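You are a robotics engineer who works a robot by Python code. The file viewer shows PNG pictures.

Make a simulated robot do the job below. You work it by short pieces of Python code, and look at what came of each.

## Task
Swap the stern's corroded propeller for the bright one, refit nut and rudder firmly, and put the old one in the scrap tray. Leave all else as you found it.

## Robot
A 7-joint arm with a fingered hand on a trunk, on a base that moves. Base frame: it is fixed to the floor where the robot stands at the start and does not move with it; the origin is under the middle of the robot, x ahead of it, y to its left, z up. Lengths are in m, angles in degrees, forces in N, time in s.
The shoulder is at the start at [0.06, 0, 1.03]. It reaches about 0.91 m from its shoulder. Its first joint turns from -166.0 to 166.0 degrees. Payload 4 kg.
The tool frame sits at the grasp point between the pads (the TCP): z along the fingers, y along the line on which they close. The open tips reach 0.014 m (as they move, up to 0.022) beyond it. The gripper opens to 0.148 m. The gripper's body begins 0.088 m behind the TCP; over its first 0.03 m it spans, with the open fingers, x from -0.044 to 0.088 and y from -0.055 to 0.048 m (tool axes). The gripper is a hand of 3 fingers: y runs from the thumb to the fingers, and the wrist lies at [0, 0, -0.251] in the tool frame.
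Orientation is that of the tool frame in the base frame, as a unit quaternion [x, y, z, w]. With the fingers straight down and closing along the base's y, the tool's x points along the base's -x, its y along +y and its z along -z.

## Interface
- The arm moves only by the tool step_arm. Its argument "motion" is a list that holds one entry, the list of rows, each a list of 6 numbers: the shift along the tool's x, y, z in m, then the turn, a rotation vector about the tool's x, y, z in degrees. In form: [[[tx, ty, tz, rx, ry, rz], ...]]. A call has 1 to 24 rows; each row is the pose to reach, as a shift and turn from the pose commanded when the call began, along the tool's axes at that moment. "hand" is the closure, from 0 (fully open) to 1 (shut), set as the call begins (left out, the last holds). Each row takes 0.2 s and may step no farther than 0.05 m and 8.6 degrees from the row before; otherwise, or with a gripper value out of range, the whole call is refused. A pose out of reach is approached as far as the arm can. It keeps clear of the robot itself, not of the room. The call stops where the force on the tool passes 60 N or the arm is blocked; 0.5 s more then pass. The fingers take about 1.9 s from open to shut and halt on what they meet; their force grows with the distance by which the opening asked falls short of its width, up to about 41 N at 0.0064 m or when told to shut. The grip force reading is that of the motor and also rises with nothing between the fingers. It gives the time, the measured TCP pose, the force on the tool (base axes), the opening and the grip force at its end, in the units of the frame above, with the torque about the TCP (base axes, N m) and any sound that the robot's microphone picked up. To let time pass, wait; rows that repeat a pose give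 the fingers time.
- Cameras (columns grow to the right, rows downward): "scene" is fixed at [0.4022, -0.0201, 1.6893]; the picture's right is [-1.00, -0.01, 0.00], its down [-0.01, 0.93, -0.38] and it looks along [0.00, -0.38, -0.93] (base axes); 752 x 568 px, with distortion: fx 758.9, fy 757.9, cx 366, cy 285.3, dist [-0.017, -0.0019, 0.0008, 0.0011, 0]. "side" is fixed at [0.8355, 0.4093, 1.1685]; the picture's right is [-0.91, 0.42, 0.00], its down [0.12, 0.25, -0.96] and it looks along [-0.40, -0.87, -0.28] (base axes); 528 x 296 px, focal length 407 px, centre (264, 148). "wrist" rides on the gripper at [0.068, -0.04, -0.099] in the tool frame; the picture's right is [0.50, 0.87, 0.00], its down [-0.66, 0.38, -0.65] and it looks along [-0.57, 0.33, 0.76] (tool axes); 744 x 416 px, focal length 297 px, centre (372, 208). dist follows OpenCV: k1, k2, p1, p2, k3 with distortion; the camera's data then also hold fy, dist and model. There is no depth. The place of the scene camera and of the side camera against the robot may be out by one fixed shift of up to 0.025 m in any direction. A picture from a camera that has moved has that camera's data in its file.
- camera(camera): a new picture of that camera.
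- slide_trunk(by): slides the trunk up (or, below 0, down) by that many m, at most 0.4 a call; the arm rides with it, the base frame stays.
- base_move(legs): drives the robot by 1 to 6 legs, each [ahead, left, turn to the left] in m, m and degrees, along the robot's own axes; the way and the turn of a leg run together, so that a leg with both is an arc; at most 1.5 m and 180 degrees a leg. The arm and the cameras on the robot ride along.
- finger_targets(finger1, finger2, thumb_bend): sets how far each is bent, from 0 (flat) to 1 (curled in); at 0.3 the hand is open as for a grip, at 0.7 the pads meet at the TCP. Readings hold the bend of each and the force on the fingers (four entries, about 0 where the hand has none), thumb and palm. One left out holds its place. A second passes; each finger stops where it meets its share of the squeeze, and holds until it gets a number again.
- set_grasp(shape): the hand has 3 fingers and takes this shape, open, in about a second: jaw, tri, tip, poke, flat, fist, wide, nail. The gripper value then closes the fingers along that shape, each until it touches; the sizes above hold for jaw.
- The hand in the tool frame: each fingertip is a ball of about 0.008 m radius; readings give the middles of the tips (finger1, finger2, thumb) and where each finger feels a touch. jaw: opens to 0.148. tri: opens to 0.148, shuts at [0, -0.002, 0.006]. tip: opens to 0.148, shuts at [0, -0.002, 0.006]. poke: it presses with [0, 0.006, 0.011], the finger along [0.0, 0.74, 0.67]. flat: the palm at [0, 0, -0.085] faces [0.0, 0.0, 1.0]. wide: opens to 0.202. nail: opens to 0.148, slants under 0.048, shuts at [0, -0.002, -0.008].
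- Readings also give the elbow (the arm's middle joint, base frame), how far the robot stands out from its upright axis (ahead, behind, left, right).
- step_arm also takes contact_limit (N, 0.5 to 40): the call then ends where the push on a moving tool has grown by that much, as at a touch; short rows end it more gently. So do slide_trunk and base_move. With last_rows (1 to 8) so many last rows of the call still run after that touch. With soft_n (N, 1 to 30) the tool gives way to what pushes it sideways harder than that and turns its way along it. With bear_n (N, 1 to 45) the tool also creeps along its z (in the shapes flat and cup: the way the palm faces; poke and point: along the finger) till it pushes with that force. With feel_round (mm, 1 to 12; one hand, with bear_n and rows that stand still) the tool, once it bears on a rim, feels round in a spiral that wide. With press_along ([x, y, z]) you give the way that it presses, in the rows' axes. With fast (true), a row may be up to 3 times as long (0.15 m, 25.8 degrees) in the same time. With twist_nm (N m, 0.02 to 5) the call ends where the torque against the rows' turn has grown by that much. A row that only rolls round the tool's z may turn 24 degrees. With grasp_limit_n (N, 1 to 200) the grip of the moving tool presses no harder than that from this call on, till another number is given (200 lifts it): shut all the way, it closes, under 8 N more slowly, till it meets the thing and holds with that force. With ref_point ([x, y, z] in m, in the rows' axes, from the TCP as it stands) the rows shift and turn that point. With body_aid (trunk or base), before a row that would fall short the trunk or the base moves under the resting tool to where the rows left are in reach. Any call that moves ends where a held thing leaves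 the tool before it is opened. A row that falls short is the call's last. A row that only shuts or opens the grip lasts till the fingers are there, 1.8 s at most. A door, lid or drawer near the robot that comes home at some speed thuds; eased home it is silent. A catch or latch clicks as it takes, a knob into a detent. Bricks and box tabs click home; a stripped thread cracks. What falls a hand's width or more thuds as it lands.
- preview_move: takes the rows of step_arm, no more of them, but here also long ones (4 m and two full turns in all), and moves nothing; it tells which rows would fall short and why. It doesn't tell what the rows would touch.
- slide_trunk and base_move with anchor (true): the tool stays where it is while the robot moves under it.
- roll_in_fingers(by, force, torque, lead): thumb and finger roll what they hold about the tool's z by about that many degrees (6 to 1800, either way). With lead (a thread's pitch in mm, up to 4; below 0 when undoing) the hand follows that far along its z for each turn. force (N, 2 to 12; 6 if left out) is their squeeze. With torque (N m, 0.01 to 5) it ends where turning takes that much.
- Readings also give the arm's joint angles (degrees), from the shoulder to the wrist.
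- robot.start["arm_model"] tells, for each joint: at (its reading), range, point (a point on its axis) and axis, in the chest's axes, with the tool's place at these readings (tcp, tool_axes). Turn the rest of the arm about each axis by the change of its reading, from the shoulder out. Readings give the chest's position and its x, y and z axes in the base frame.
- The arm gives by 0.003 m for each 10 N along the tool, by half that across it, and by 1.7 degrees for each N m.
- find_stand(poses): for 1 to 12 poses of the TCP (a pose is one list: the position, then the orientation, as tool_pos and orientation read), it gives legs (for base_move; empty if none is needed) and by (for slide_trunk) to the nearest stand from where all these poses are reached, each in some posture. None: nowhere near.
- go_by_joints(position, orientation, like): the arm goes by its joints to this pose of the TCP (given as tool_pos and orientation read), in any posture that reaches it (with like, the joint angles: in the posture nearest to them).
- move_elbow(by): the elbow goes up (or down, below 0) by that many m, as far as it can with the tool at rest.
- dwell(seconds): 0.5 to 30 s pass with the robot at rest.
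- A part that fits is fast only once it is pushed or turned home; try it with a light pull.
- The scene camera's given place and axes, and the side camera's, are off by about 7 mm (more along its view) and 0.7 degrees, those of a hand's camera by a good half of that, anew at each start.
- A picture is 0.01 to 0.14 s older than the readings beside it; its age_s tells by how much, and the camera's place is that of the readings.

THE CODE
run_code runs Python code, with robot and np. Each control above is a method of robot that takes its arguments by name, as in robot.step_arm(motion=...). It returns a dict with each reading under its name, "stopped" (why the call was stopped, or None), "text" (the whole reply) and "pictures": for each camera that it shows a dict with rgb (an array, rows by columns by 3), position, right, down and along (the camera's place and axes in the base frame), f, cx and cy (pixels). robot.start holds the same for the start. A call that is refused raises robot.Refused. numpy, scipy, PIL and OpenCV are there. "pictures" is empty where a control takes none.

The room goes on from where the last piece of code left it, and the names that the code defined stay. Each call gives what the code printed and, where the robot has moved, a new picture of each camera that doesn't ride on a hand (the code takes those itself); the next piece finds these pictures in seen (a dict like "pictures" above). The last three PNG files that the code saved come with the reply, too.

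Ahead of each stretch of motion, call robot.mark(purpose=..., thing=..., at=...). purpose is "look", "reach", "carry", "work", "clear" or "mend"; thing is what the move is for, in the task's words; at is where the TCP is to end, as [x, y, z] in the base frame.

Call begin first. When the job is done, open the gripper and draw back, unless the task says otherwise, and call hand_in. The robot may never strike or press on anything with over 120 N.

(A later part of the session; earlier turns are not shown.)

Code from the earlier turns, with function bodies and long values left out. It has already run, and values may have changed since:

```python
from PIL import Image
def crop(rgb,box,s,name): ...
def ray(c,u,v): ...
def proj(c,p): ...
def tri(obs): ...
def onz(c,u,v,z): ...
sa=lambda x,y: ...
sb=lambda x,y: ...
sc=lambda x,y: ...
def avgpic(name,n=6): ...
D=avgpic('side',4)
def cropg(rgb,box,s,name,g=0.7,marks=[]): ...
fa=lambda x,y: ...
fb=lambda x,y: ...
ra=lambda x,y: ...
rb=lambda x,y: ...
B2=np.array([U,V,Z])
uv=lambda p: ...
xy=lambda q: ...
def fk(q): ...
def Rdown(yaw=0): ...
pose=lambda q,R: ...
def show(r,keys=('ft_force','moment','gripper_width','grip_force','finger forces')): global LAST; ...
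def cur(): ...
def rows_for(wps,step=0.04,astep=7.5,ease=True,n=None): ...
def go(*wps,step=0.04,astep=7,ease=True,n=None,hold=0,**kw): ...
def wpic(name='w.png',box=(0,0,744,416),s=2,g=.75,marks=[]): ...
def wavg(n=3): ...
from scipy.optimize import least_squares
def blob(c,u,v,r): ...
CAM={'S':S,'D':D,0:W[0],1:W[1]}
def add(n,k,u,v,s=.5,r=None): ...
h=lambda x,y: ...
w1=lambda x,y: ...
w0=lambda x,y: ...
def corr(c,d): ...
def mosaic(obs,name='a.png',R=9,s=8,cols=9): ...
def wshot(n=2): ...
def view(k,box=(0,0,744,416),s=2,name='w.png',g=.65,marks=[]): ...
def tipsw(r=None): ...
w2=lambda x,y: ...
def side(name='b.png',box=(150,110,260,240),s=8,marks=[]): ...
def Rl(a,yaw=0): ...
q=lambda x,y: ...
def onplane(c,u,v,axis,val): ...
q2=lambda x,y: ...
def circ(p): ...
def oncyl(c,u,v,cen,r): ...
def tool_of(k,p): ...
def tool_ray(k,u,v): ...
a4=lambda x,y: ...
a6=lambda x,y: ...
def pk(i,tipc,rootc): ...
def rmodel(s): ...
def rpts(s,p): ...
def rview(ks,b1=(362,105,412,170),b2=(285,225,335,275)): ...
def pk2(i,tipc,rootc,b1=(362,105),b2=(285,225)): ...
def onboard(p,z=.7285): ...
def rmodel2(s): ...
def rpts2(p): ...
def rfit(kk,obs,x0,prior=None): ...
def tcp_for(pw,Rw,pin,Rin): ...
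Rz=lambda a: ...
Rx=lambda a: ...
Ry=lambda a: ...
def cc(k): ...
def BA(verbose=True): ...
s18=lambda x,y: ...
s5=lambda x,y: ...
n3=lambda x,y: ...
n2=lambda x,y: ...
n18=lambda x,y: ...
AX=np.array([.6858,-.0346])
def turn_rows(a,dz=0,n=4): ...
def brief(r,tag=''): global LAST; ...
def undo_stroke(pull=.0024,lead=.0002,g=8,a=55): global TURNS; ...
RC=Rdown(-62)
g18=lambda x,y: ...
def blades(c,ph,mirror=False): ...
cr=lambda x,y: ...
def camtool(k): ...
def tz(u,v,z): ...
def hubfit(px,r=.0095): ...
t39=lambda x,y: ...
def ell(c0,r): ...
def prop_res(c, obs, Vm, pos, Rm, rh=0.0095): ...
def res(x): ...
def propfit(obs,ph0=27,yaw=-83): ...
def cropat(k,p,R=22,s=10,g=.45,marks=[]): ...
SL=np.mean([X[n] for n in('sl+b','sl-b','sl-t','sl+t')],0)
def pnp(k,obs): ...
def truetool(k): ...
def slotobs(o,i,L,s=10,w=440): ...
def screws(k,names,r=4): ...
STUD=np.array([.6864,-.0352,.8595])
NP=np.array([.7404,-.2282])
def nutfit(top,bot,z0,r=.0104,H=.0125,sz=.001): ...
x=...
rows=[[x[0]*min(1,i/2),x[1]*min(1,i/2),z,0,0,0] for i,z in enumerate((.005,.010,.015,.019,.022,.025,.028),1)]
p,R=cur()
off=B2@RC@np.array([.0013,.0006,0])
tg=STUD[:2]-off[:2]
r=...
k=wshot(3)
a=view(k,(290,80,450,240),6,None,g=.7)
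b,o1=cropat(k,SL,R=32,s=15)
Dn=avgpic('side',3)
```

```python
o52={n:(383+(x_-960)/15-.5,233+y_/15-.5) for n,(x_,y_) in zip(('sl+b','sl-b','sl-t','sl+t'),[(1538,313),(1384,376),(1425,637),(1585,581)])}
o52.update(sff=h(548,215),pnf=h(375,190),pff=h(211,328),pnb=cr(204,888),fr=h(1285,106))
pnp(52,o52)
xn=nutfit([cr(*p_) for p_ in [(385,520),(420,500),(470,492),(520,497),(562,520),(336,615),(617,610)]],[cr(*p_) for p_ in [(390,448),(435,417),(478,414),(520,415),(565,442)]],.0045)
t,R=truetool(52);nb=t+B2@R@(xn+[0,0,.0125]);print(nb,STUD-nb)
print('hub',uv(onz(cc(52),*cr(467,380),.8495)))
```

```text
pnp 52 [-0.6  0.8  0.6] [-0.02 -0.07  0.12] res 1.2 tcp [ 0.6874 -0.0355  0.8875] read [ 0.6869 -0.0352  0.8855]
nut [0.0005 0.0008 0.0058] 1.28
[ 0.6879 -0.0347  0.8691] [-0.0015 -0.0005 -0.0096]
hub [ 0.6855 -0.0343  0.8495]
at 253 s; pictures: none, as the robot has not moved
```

```python
p,R=cur()
r=go((p+[-.0012,-.0006,-.004],R),(p+[-.0012,-.0006,-.021],R),step=.002,ease=False,contact_limit=3);print(r['fingertips'],r.get('touch'))
k=wshot(2);a=view(29,(290,80,450,240),5,None,g=.6);b=view(k,(290,80,450,240),5,None,g=.7);Image.fromarray(np.hstack([a,b])).save('a.png');side(box=(180,165,240,225),s=14);
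```

```text
t 255.5 uvz [ 0.685  -0.0381  0.8752] rot [ -0.    0.2 -62.2] F [-1.2  1.6  0.5] M [0.   0.02 0.01] w 0.0169 g 7.9 [8.9, 5.4, 0.0, 0.0, 9.5, 0.1] stop: stopped in row 8: the force on the tool changed by as much as was asked; the commanded pose now lies on the row's line, as far along as the tool got
[[0.0169, 0.0076, 0.0065], [-0.0128, 0.0083, 0.0052], [-0.0001, -0.0159, 0.0059]] [[0.0121, 0.0049, 0.0061], [-0.0082, 0.0049, 0.0052], [0.0002, -0.0095, 0.006]]
W 53
at 255 s; pictures: scene, side, a.png, b.png
```

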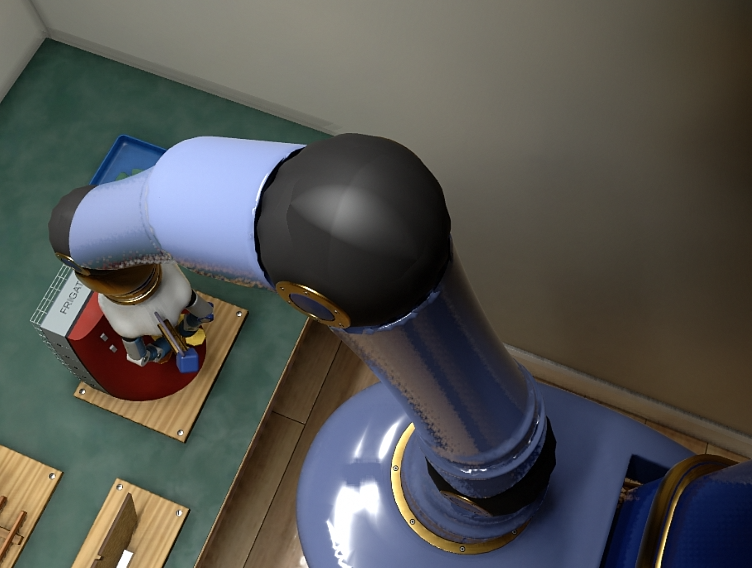

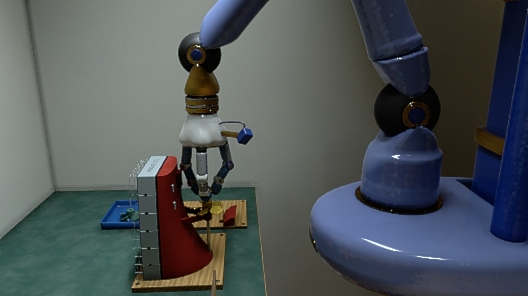

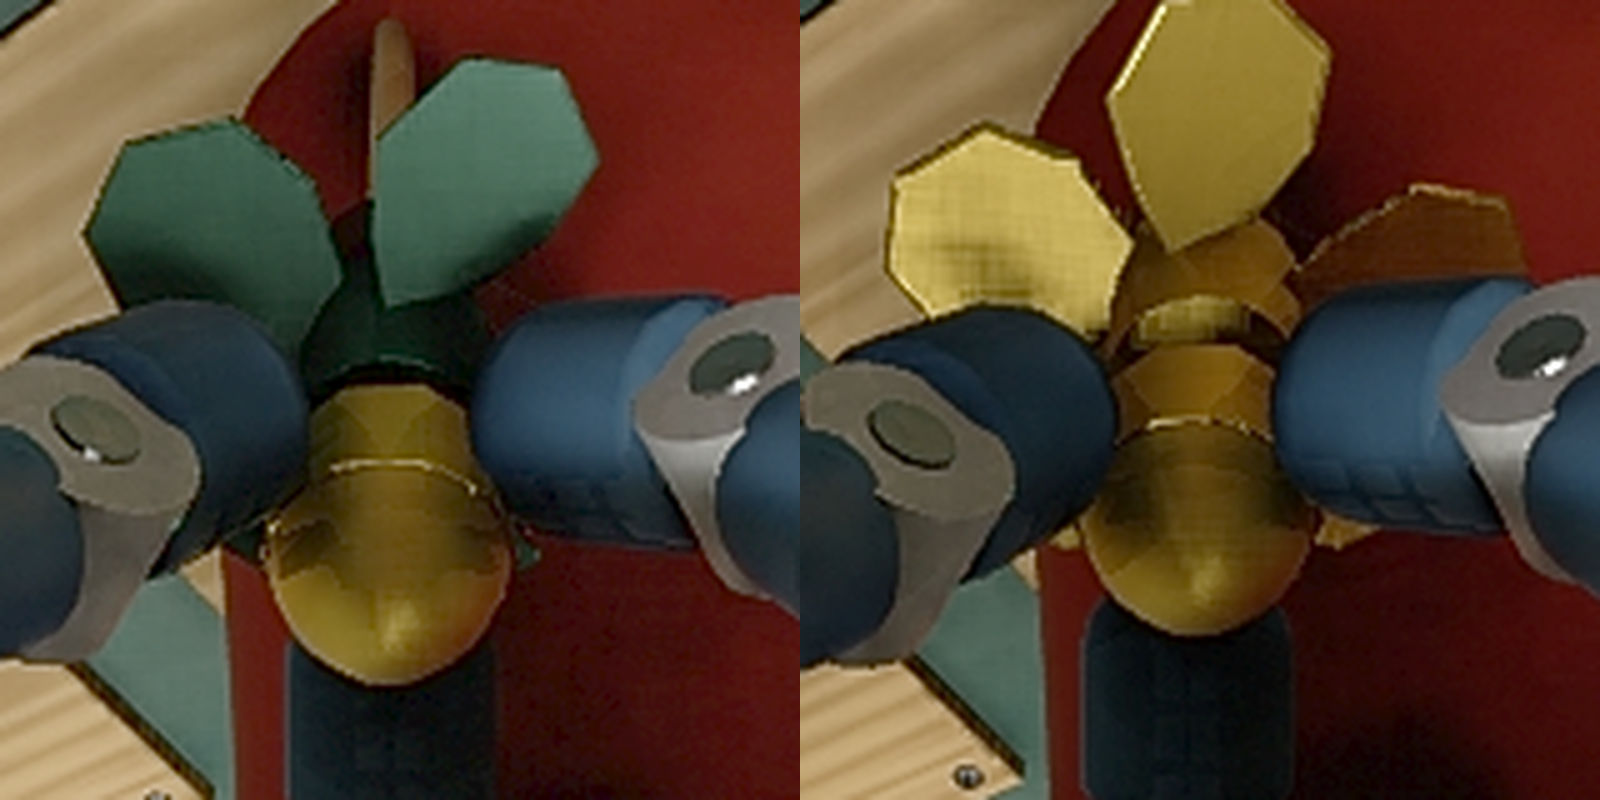

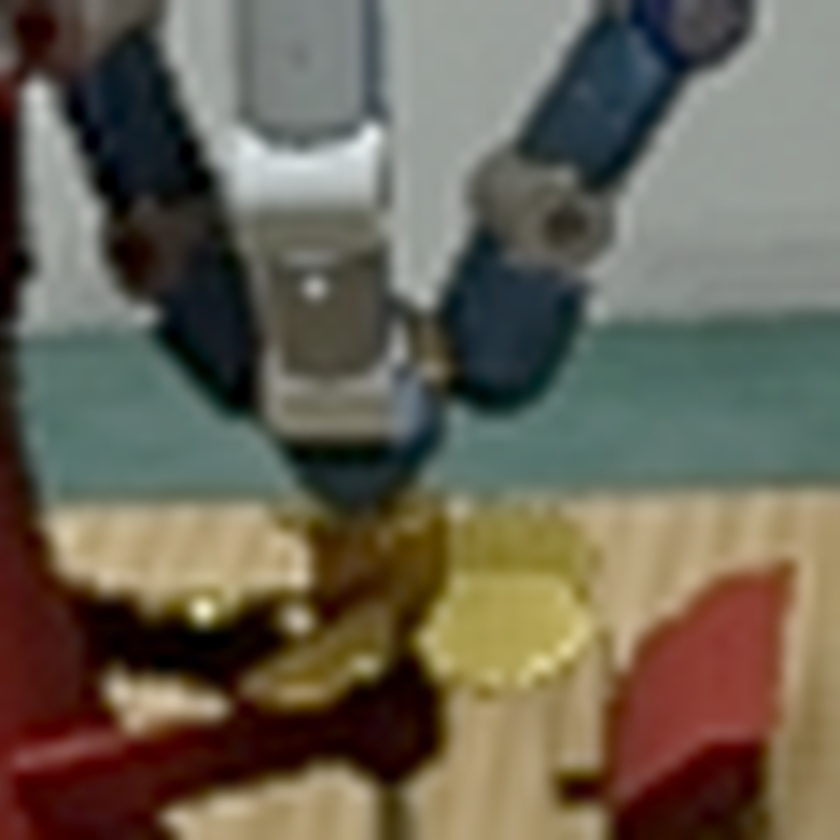

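```python
p,R=cur()
r=go((p+[-.0006,.0009,0],R),(p+[-.0006,.0009,-.009],R),step=.0012,ease=False,contact_limit=4);print(r['fingertips'],r.get('touch'))
k=wshot(2);a=view(29,(290,80,450,240),5,None,g=.6);b=view(k,(290,80,450,240),5,None,g=.7);Image.fromarray(np.hstack([a,b])).save('a.png');side(box=(180,165,240,225),s=14);
```

```text
t 257.7 uvz [ 0.6846 -0.0363  0.8704] rot [ -0.    0.2 -62.2] F [-0.6  0.7 -0.3] M [ 0.04  0.04 -0.02] w 0.0169 g 7.5 [8.8, 5.5, 0.0, 0.1, 9.0, 0.0] stop: stopped in row 9: the force on the tool changed by as much as was asked; the commanded pose now lies on the row's line, as far along as the tool got
[[0.0169, 0.0076, 0.0065], [-0.0128, 0.0085, 0.0065], [0.0003, -0.0151, 0.0058]] [[0.0118, 0.0055, 0.0056], [-0.0082, 0.0048, 0.0059], [0.0014, -0.0102, 0.0059]]
W 54
at 258 s; pictures: scene, side, a.png, b.png
```

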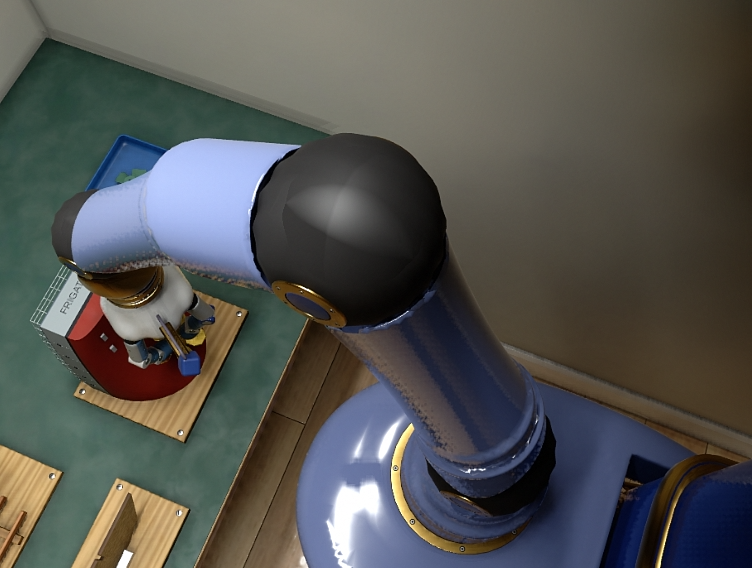

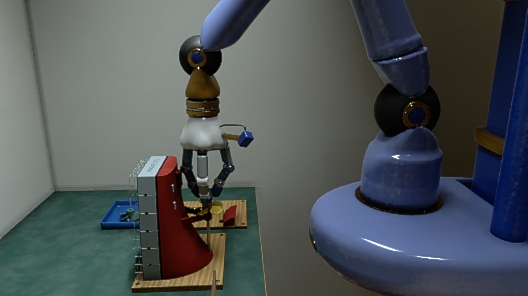

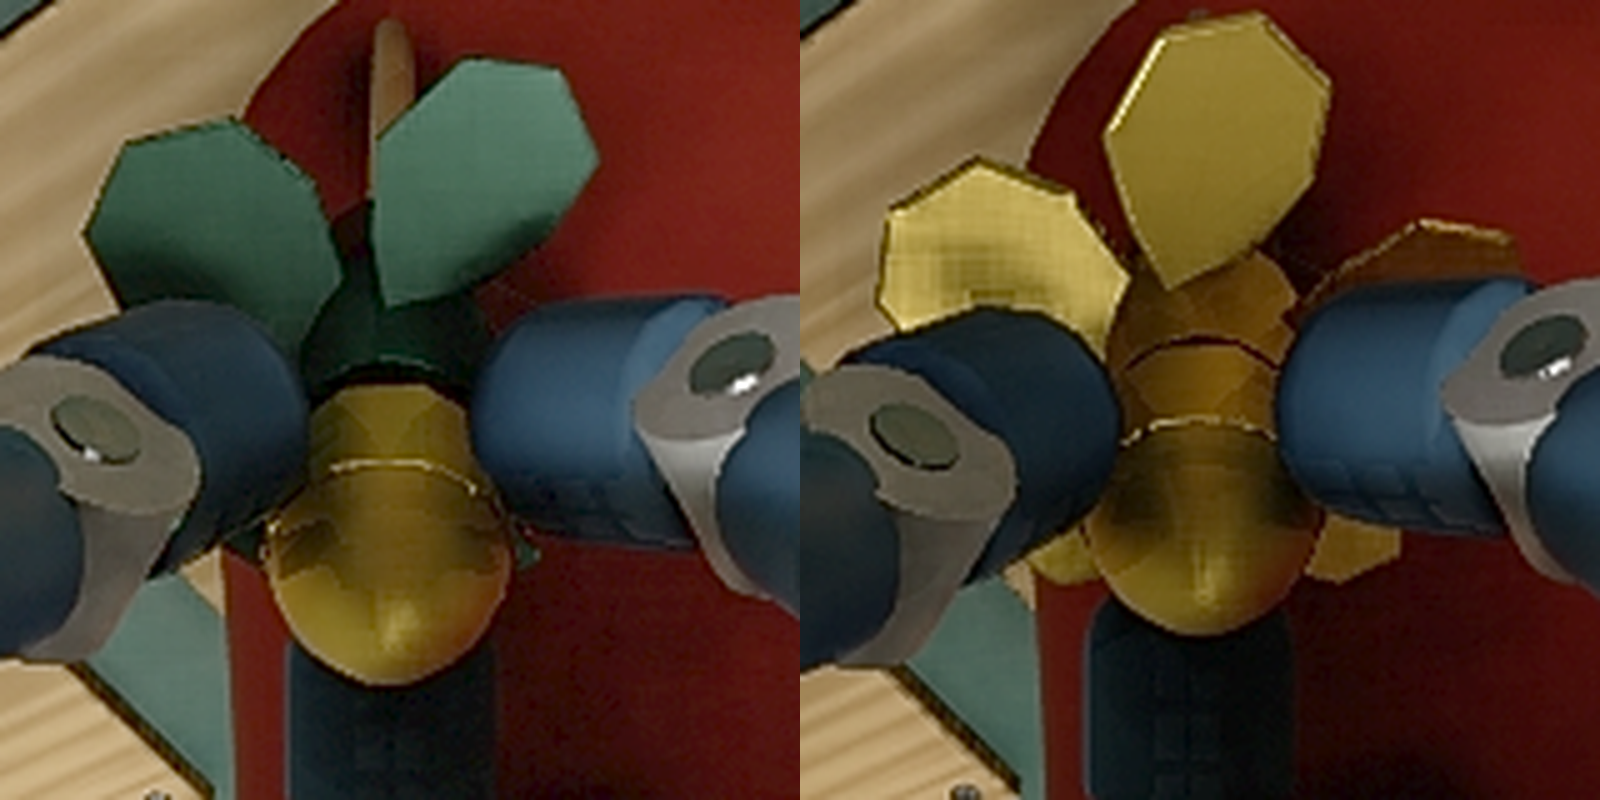

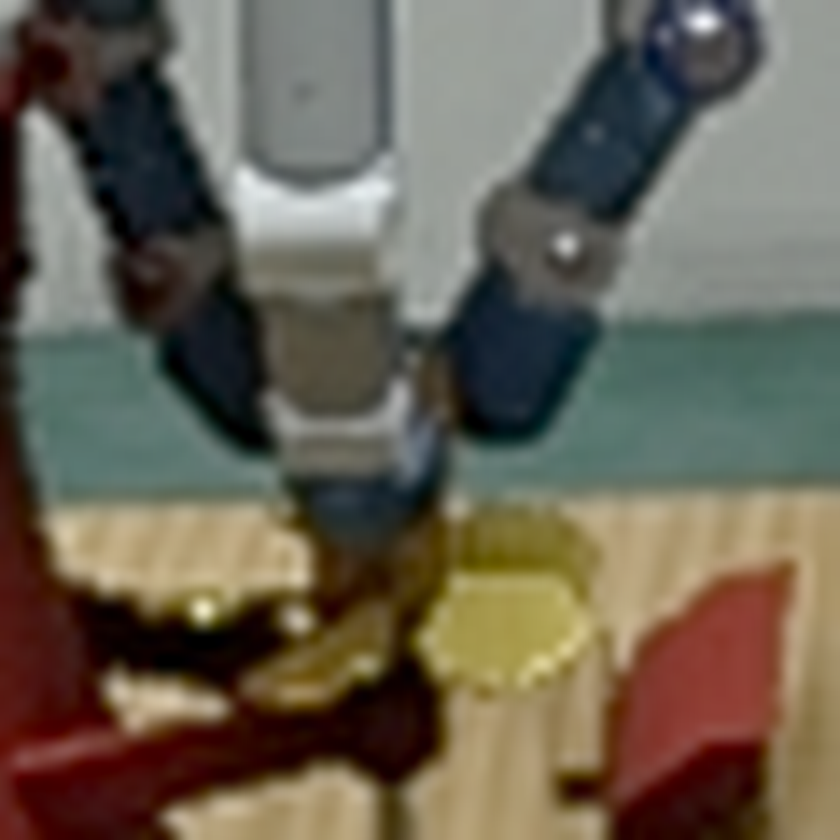

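```python
robot.mark(purpose='work',thing='nut',at=list(xy([*AX,.862])))
TIGHT=0
def do_stroke(push=.0008,lead=.00012,g=8,a=55,tw=.3,first=False,extra=0,n=3):
    global TIGHT
    rows=([] if first else [[0]*6])+turn_rows(a,-push,n);rows+=[rows[-1]]*2
    r=brief(robot.step_arm(motion=[rows],hand=1,grasp_limit_n=g,twist_nm=tw),'turn');TIGHT+=a
    return r
def back(a=55,dz=0):
    return brief(robot.step_arm(motion=[[[0]*6]+turn_rows(-a,dz,3)],hand=0.80),'back')
r=do_stroke(push=.0015,first=True,n=4)
if not r['stopped']:
    r=back(55,-.002)
    r=do_stroke(push=.001)
    if not r['stopped']:
        r=brief(robot.step_arm(motion=[[[0,0,-.0028,0,0,0]]*3]),'pull')
k=wshot(2);view(k,(290,80,450,240),6,'a.png',g=.7);
```

```text
turn 259.1 [ 0.6862 -0.0358  0.8704] [  -0.4    0.1 -117.3] F [-2.9  0.6  3.4] Mz 0.01 g 7.9 [8.2, 5.6, 11.1] [ 29. 153. -87.]  
back 262.0 [ 0.6847 -0.0368  0.8673] [ -0.3   0.2 -61.8] F [-0.8 -0.2  0.2] Mz -0.03 g 0.0 [0.0, 0.0, 0.1] [ 28. 150. -90.]  
turn 263.9 [ 0.6847 -0.0357  0.8654] [  -0.2    0.1 -117.3] F [-3.1  0.8  0. ] Mz -0.03 g 8.5 [7.5, 5.7, 9.4] [ 27. 151. -92.]  
pull 264.5 [ 0.684  -0.0357  0.8677] [  -0.3    0.1 -117.3] F [-3.   0.8 -3.8] Mz 0.04 g 8.2 [6.2, 5.7, 8.5] [ 27. 156. -92.]  
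W 55
at 265 s; pictures: scene, side, a.png
```

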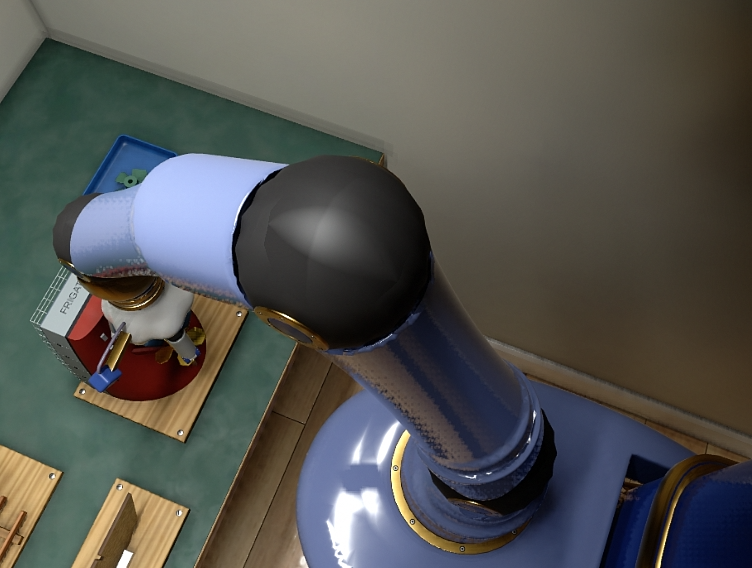

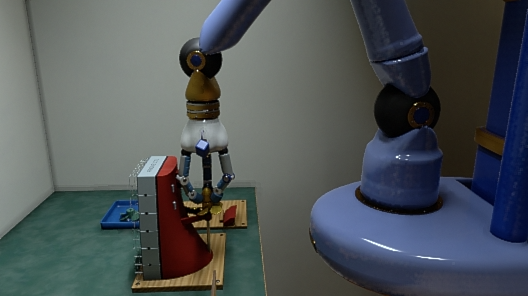

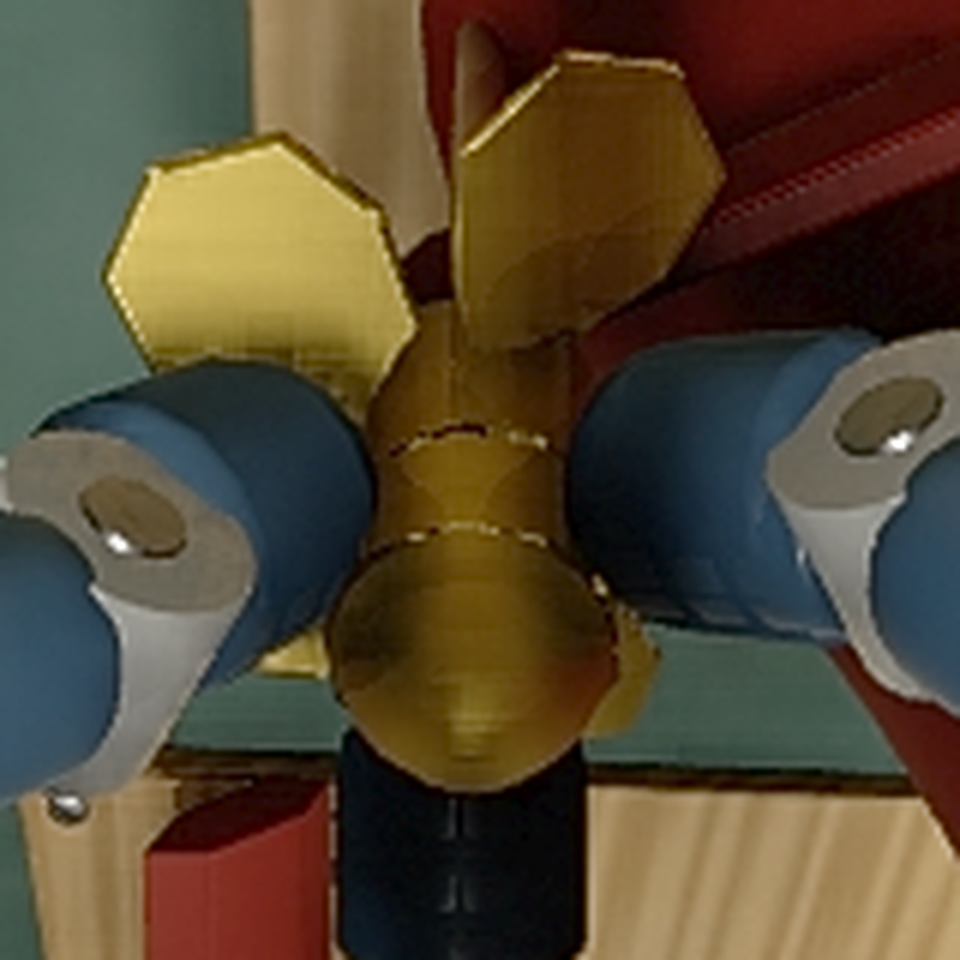

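```python
p,R=cur();sh=R.T@xy([-.0002,.0011,0])
rows=[[0]*6]+[[sh[0]*(i+1)/3,sh[1]*(i+1)/3,a_[2],0,0,a_[5]] for i,a_ in enumerate(turn_rows(-55,-.0022,3))]
r=brief(robot.step_arm(motion=[rows],hand=0.80),'back')
def run_down(n,tw=.13):
    global TIGHT
    for i in range(n):
        rows=[[0]*6]+turn_rows(55,-.00013,3)
        r=brief(robot.step_arm(motion=[rows],hand=1,grasp_limit_n=8,twist_nm=tw),'turn');TIGHT+=55
        if r['stopped'] or abs(r['moment'][2])>.1: return r
        r=back(55,0)
        if r['stopped']: return r
run_down(12);print(TIGHT)
k=wshot(2);view(k,(290,80,450,240),6,'a.png',g=.7);
```

```text
back 267.2 [ 0.6855 -0.035   0.8657] [ -0.1   0.1 -62. ] F [-0.7  0.2  0.4] Mz 0.04 g 0.1 [0.0, 0.0, 0.1] [ 29. 152. -87.]  
turn 268.9 [ 0.6841 -0.0348  0.8654] [  -0.2    0.5 -117.2] F [0.4 0.3 0.3] Mz 0.03 g 8.0 [7.8, 7.4, 8.5] [ 31. 146. -91.]  
back 271.0 [ 0.685  -0.0341  0.8668] [ -0.4   0.1 -61.7] F [-0.8  0.3  0.7] Mz 0.03 g 0.1 [0.1, 0.0, 0.0] [ 29. 149. -90.]  
turn 272.9 [ 0.685  -0.0341  0.8664] [  -0.1    0.3 -117.2] F [ 0.1 -1.3 -0.7] Mz 0.01 g 8.0 [7.4, 7.0, 6.6] [ 32. 151. -91.]  
back 275.0 [ 0.6857 -0.0353  0.866 ] [  0.    0.  -61.9] F [-0.1 -0.  -0.8] Mz -0.03 g 0.1 [0.0, 0.0, 0.0] [ 30. 149. -90.]  
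turn 277.1 [ 0.6854 -0.035   0.8655] [  -0.2    0.1 -117.1] F [-0.7 -0.2 -0.1] Mz 0.01 g 6.1 [6.9, 7.2, 7.0] [ 29. 150. -89.]  
back 279.1 [ 0.6861 -0.0355  0.8659] [  0.    0.  -61.9] F [-1.2  0.3 -0.3] Mz -0.03 g 0.0 [0.0, 0.1, 0.0] [ 28. 151. -92.]  
turn 280.9 [ 0.6864 -0.0348  0.8648] [   0.1    0.3 -117.1] F [-0.7 -1.1  0.1] Mz 0.05 g 6.0 [5.9, 4.8, 7.4] [ 29. 149. -90.]  
back 283.0 [ 0.6857 -0.0345  0.866 ] [  0.   -0.1 -62. ] F [-0.2 -0.3 -0.3] Mz 0.02 g 0.0 [0.0, 0.0, 0.0] [ 30. 153. -90.]  
turn 285.3 [ 0.6854 -0.0348  0.8657] [  -0.3    0.4 -117.2] F [-0.8 -0.5  0.1] Mz -0.01 g 5.4 [4.6, 5.3, 4.7] [ 28. 151. -89.]  
back 287.4 [ 0.6856 -0.0341  0.8665] [ -0.1  -0.  -61.7] F [ 0.  -0.1  0.4] Mz 0.0 g 0.0 [0.0, 0.0, 0.0] [ 30. 150. -88.]  
turn 289.2 [ 0.685  -0.0363  0.8662] [  -0.5    0.2 -117.1] F [ 0.5 -2.8 -0.5] Mz 0.04 g 8.1 [6.5, 7.0, 7.0] [ 30. 148. -91.]  
back 291.3 [ 0.6855 -0.0344  0.8662] [ -0.1   0.1 -62. ] F [ 0.1  0.5 -0.6] Mz 0.0 g 0.1 [0.1, 0.0, 0.0] [ 29. 149. -91.]  
turn 292.9 [ 0.6851 -0.0346  0.866 ] [  -0.1    0.3 -117. ] F [-1.2  0.3 -0.6] Mz 0.02 g 8.2 [6.6, 6.6, 7.6] [ 30. 148. -90.]  
back 295.0 [ 0.6855 -0.0346  0.8665] [  0.    0.  -61.8] F [-0.1  0.7  0.7] Mz -0.04 g 0.1 [0.0, 0.0, 0.0] [ 30. 151. -91.]  
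turn 296.7 [ 0.6861 -0.0353  0.8655] [  -0.3    0.2 -117. ] F [-0.  -0.2 -1.1] Mz 0.05 g 5.4 [5.6, 8.1, 8.0] [ 29. 144. -91.]  
back 298.8 [ 0.6857 -0.0352  0.8655] [ -0.1  -0.  -61.7] F [ 0.7 -0.1 -0.4] Mz 0.02 g 0.1 [0.0, 0.0, 0.0] [ 29. 149. -90.]  
turn 300.7 [ 0.6849 -0.036   0.8653] [  -0.2    0.2 -117. ] F [ 0.7 -0.2  0.4] Mz 0.0 g 8.0 [8.2, 6.8, 8.1] [ 27. 149. -90.]  
back 302.8 [ 0.6862 -0.0356  0.8659] [ -0.2  -0.  -62.2] F [ 0.5 -0.9  0.3] Mz -0.01 g 0.1 [0.1, 0.0, 0.0] [ 31. 152. -90.]  
turn 304.8 [ 0.6846 -0.0345  0.8643] [  -0.3    0.2 -117.1] F [-0.4  0.6  0.8] Mz 0.01 g 8.2 [7.5, 7.1, 7.9] [ 26. 151. -87.]  
back 306.9 [ 0.6847 -0.0348  0.8647] [ -0.2  -0.  -62.1] F [-0.3 -0.   0.5] Mz -0.04 g 0.1 [0.0, 0.1, 0.0] [ 28. 149. -91.]  
turn 308.6 [ 0.6852 -0.0364  0.8649] [  -0.3    0.7 -117.4] F [-3.1  1.4  1.1] Mz 0.01 g 7.9 [7.3, 5.7, 9.8] [ 27. 152. -90.]  
back 310.7 [ 0.6858 -0.0355  0.8666] [  0.1  -0.1 -61.9] F [ 0.6 -0.2 -0.8] Mz 0.02 g 0.1 [0.0, 0.1, 0.0] [ 29. 148. -91.]  
turn 312.4 [ 0.6855 -0.0353  0.8648] [  -0.     0.1 -117.3] F [-1.1 -0.7  0.6] Mz 0.06 g 6.2 [6.8, 6.4, 6.7] [ 29. 152. -90.]  
back 314.5 [ 0.6859 -0.0351  0.8651] [  0.   0. -62.] F [-0.7 -0.1 -0.8] Mz -0.01 g 0.1 [0.1, 0.0, 0.0] [ 28. 150. -89.]  
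770
W 56
at 314 s; pictures: scene, side, a.png
```

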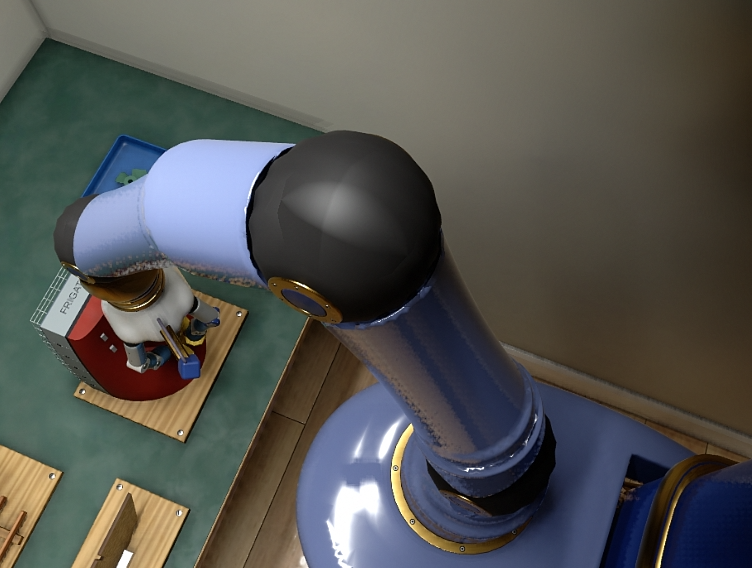

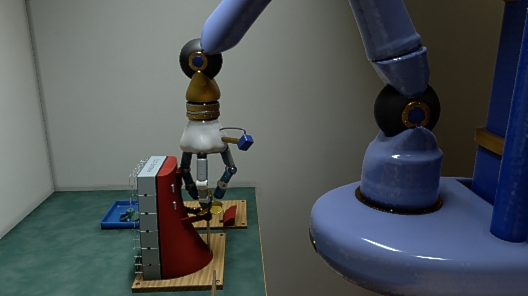

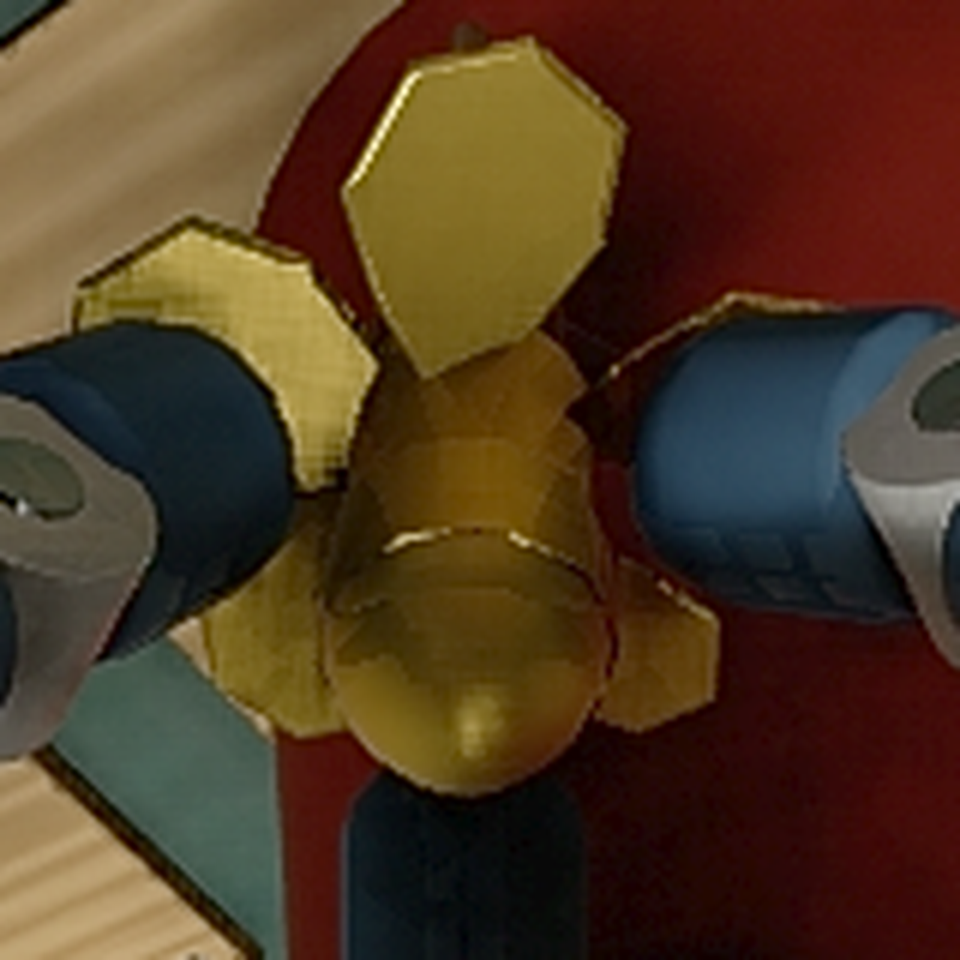

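```python
def run_down(n,tw=.13):
    global TIGHT
    for i in range(n):
        rows=[[0]*6]+turn_rows(55,-.00013,3)
        r=brief(robot.step_arm(motion=[rows],hand=1,grasp_limit_n=8,twist_nm=tw),'turn');TIGHT+=55
        if r['stopped'] or abs(r['moment'][2])>.1: return r
        r=robot.step_arm(motion=[[[0]*6]+turn_rows(-55,-.0001,3)],hand=0.80)
        if r['stopped']: return brief(r,'back')
        globals()['LAST']=r
run_down(16);print(TIGHT)
k=wshot(2);view(k,(290,80,450,240),6,'a.png',g=.7);
```

```text
turn 316.2 [ 0.6854 -0.0348  0.8648] [  -0.2    0.1 -117.1] F [-1.3 -1.4  0.3] Mz 0.0 g 8.1 [7.1, 7.4, 8.7] [ 30. 149. -89.]  
turn 320.0 [ 0.6855 -0.0354  0.8634] [  -0.3    0.2 -117.3] F [ 0.5  0.2 -0.3] Mz 0.0 g 6.0 [5.9, 5.4, 6.0] [ 29. 149. -88.]  
turn 323.7 [ 0.685  -0.0355  0.8638] [  -0.3    0.2 -117.4] F [-0.2  0.2  0.3] Mz 0.05 g 5.6 [7.7, 7.0, 6.8] [ 29. 148. -91.]  
turn 327.7 [ 0.6852 -0.0355  0.8627] [   0.2   -0.1 -117.2] F [-0.6 -1.4  0.1] Mz 0.02 g 6.9 [6.7, 6.6, 7.2] [ 32. 147. -89.]  
turn 331.5 [ 0.6863 -0.0355  0.8635] [  -0.1    0.4 -117.3] F [-1.   2.1  0.3] Mz 0.04 g 5.8 [7.3, 6.3, 8.1] [ 30. 147. -88.]  
turn 335.3 [ 0.6847 -0.0366  0.8633] [  -0.3   -0.1 -117.1] F [-0.7  1.1 -0.2] Mz -0.01 g 6.8 [7.7, 6.1, 9.1] [ 34. 151. -89.]  
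turn 339.0 [ 0.6839 -0.036   0.8629] [  -0.4    0.1 -117.1] F [-2.7  0.3 -0.8] Mz -0.03 g 8.0 [6.7, 7.7, 8.2] [ 25. 151. -92.]  
turn 342.8 [ 0.6855 -0.0341  0.8633] [  -0.1    0.3 -117.1] F [0.3 1.4 1.2] Mz 0.01 g 7.5 [7.6, 6.9, 8.3] [ 29. 153. -91.]  
turn 346.6 [ 0.6855 -0.0364  0.8639] [  -0.2    0.4 -117.1] F [-0.1 -0.  -0.5] Mz 0.03 g 6.0 [5.5, 5.9, 6.3] [ 29. 149. -89.]  
turn 350.6 [ 0.6855 -0.035   0.8628] [  -0.2   -0.2 -117.2] F [-2.1  3.  -0.6] Mz 0.04 g 8.3 [7.2, 6.0, 9.2] [ 26. 151. -88.]  
turn 354.4 [ 0.6852 -0.0365  0.8632] [  -0.2    0.1 -117.6] F [-0.3 -1.3 -0.4] Mz 0.01 g 5.7 [6.1, 6.3, 6.7] [ 31. 147. -88.]  
turn 358.5 [ 0.6848 -0.0359  0.8621] [  -0.2    0.1 -117.6] F [-0.8 -1.2 -0.4] Mz 0.01 g 8.4 [6.5, 6.3, 5.7] [ 27. 152. -90.]  
turn 362.3 [ 0.6852 -0.0358  0.8622] [  -0.3    0.2 -117.1] F [ 0.7 -0.4  0.5] Mz 0.03 g 8.0 [6.9, 7.0, 6.4] [ 31. 145. -89.]  
turn 366.1 [ 0.6849 -0.0361  0.8621] [  -0.1    0.3 -117.1] F [-1.4 -0.1  0. ] Mz 0.06 g 7.0 [6.8, 5.5, 6.8] [ 24. 145. -89.]  
turn 370.3 [ 0.6853 -0.0356  0.8625] [  -0.2    0.1 -116.9] F [ 0.8  0.9 -0.2] Mz 0.16 g 7.0 [6.7, 9.5, 8.0] [ 23. 134. -89.] stopped in row 4: the torque grew by the amount asked; the commanded pose is now the measured one 
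1595
W 57
at 370 s; pictures: scene, side, a.png
```

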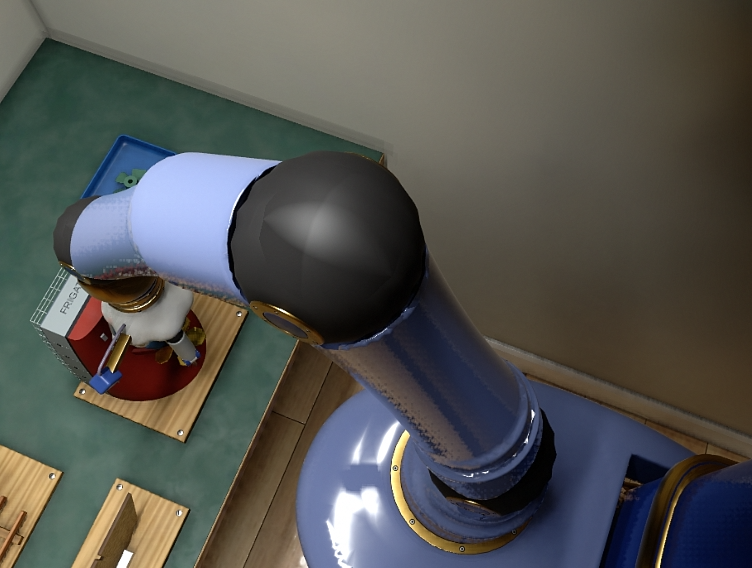

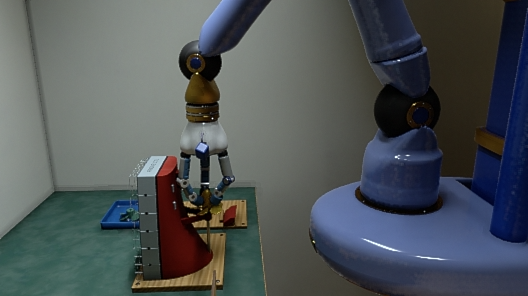

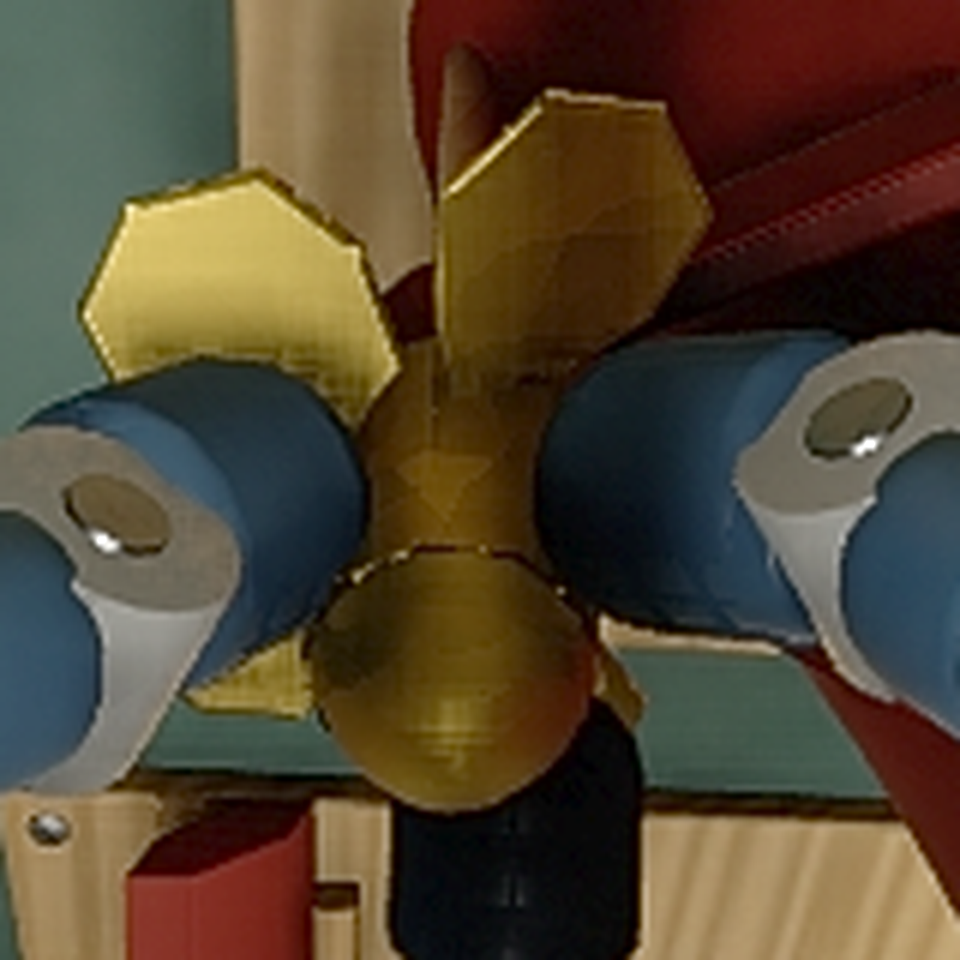

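```python
import inspect
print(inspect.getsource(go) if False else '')
import dis
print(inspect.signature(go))
k=wshot(3); view(k,name='a.png')
c=avgpic('side',4)
a=cropg(CAM['D']['rgb'],(150,110,260,240),6,None,.65); b=cropg(c['rgb'],(150,110,260,240),6,None,.65)
Image.fromarray(np.hstack([a,b])).save('b.png')
print(TIGHT)
```

```text
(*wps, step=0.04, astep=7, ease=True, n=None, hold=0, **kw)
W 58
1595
at 370 s; pictures: a.png, b.png
```

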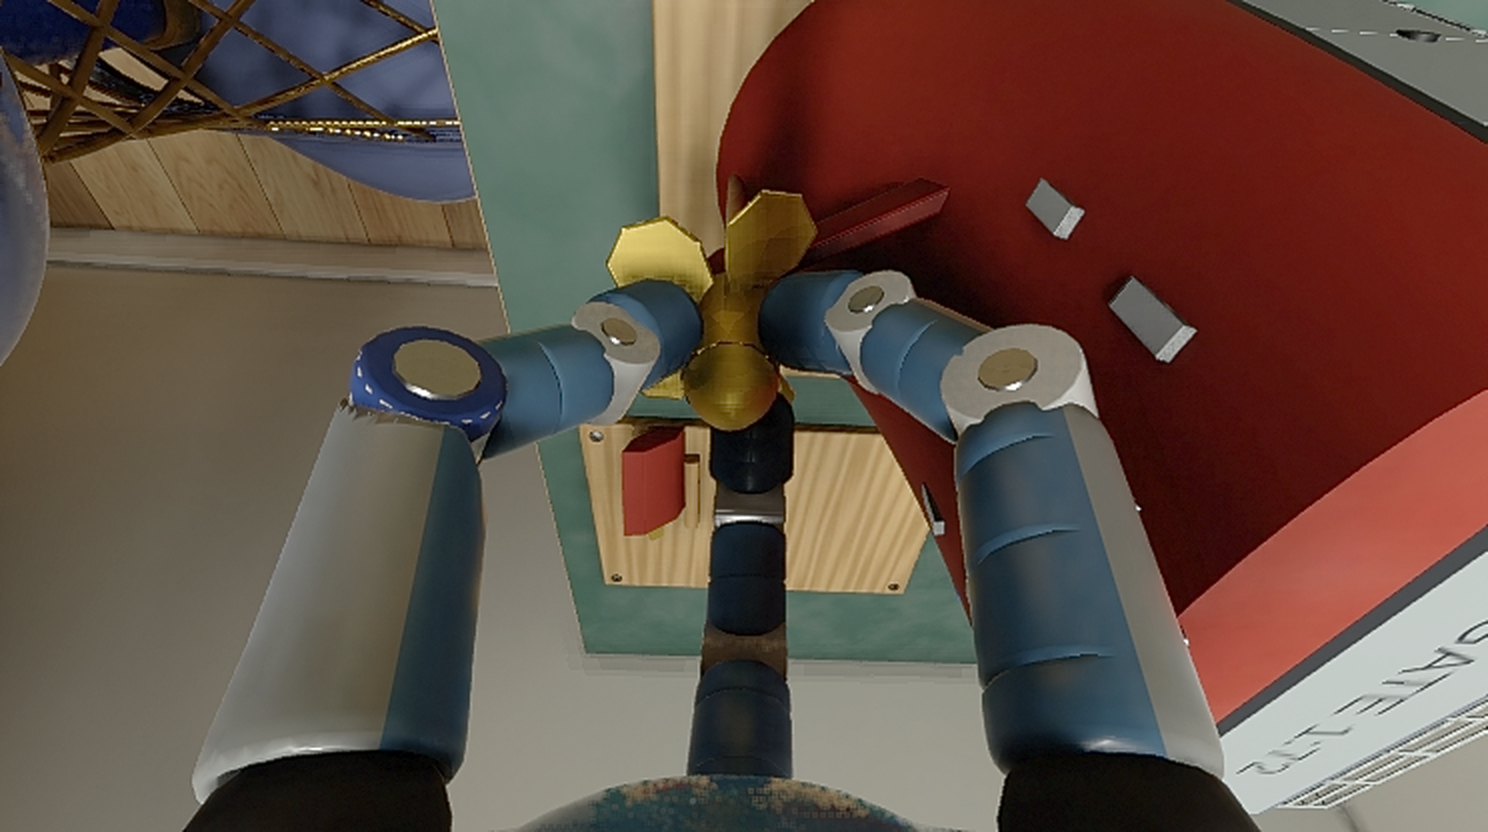

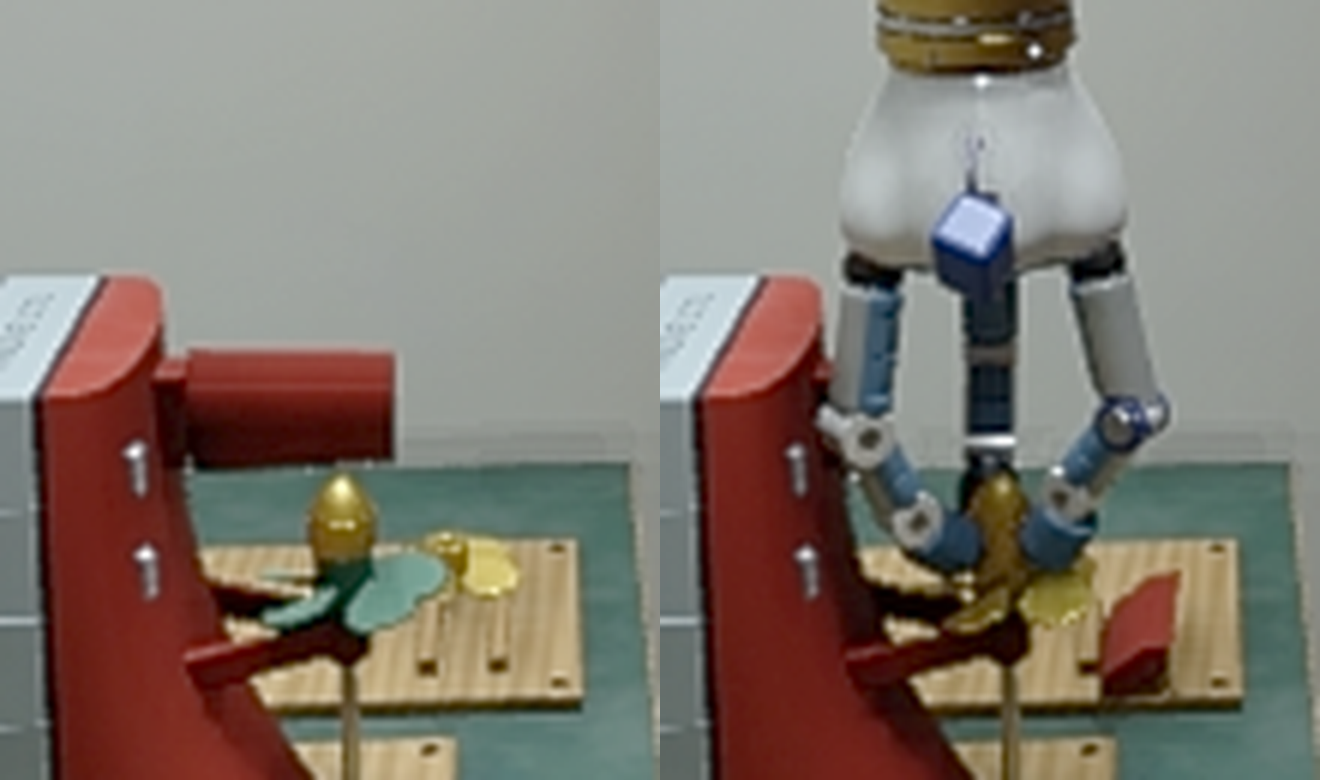

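```python
robot.mark(purpose='work',thing='nut',at=list(xy((0.6855,-0.0353,0.8622))))
r=back(55,0)
rows=[[0]*6]+turn_rows(50,0,8)
r=brief(robot.step_arm(motion=[rows],hand=1,grasp_limit_n=15,twist_nm=.3),'turn')
print(r['fingertips'],r['moment'])
k=wshot(2); view(k,name='a.png')
```

```text
back 372.4 [ 0.6855 -0.0357  0.8624] [  0.1   0.3 -61.7] F [-0.2 -0.2 -0.6] Mz 0.04 g 0.1 [0.1, 0.0, 0.0] [ 33. 147. -90.]  
turn 376.3 [ 0.6855 -0.0369  0.862 ] [  -0.3   -0.  -111.9] F [ 3.1 -6.   0.4] Mz 0.13 g 15.1 [11.4, 12.4, 17.8] [ 61. 147. -91.]  
[[0.0071, 0.013, 0.0029], [-0.0105, 0.0068, 0.0048], [-0.0003, -0.0183, 0.0067]] [0.05, 0.04, 0.13]
W 59
at 376 s; pictures: scene, side, a.png
```

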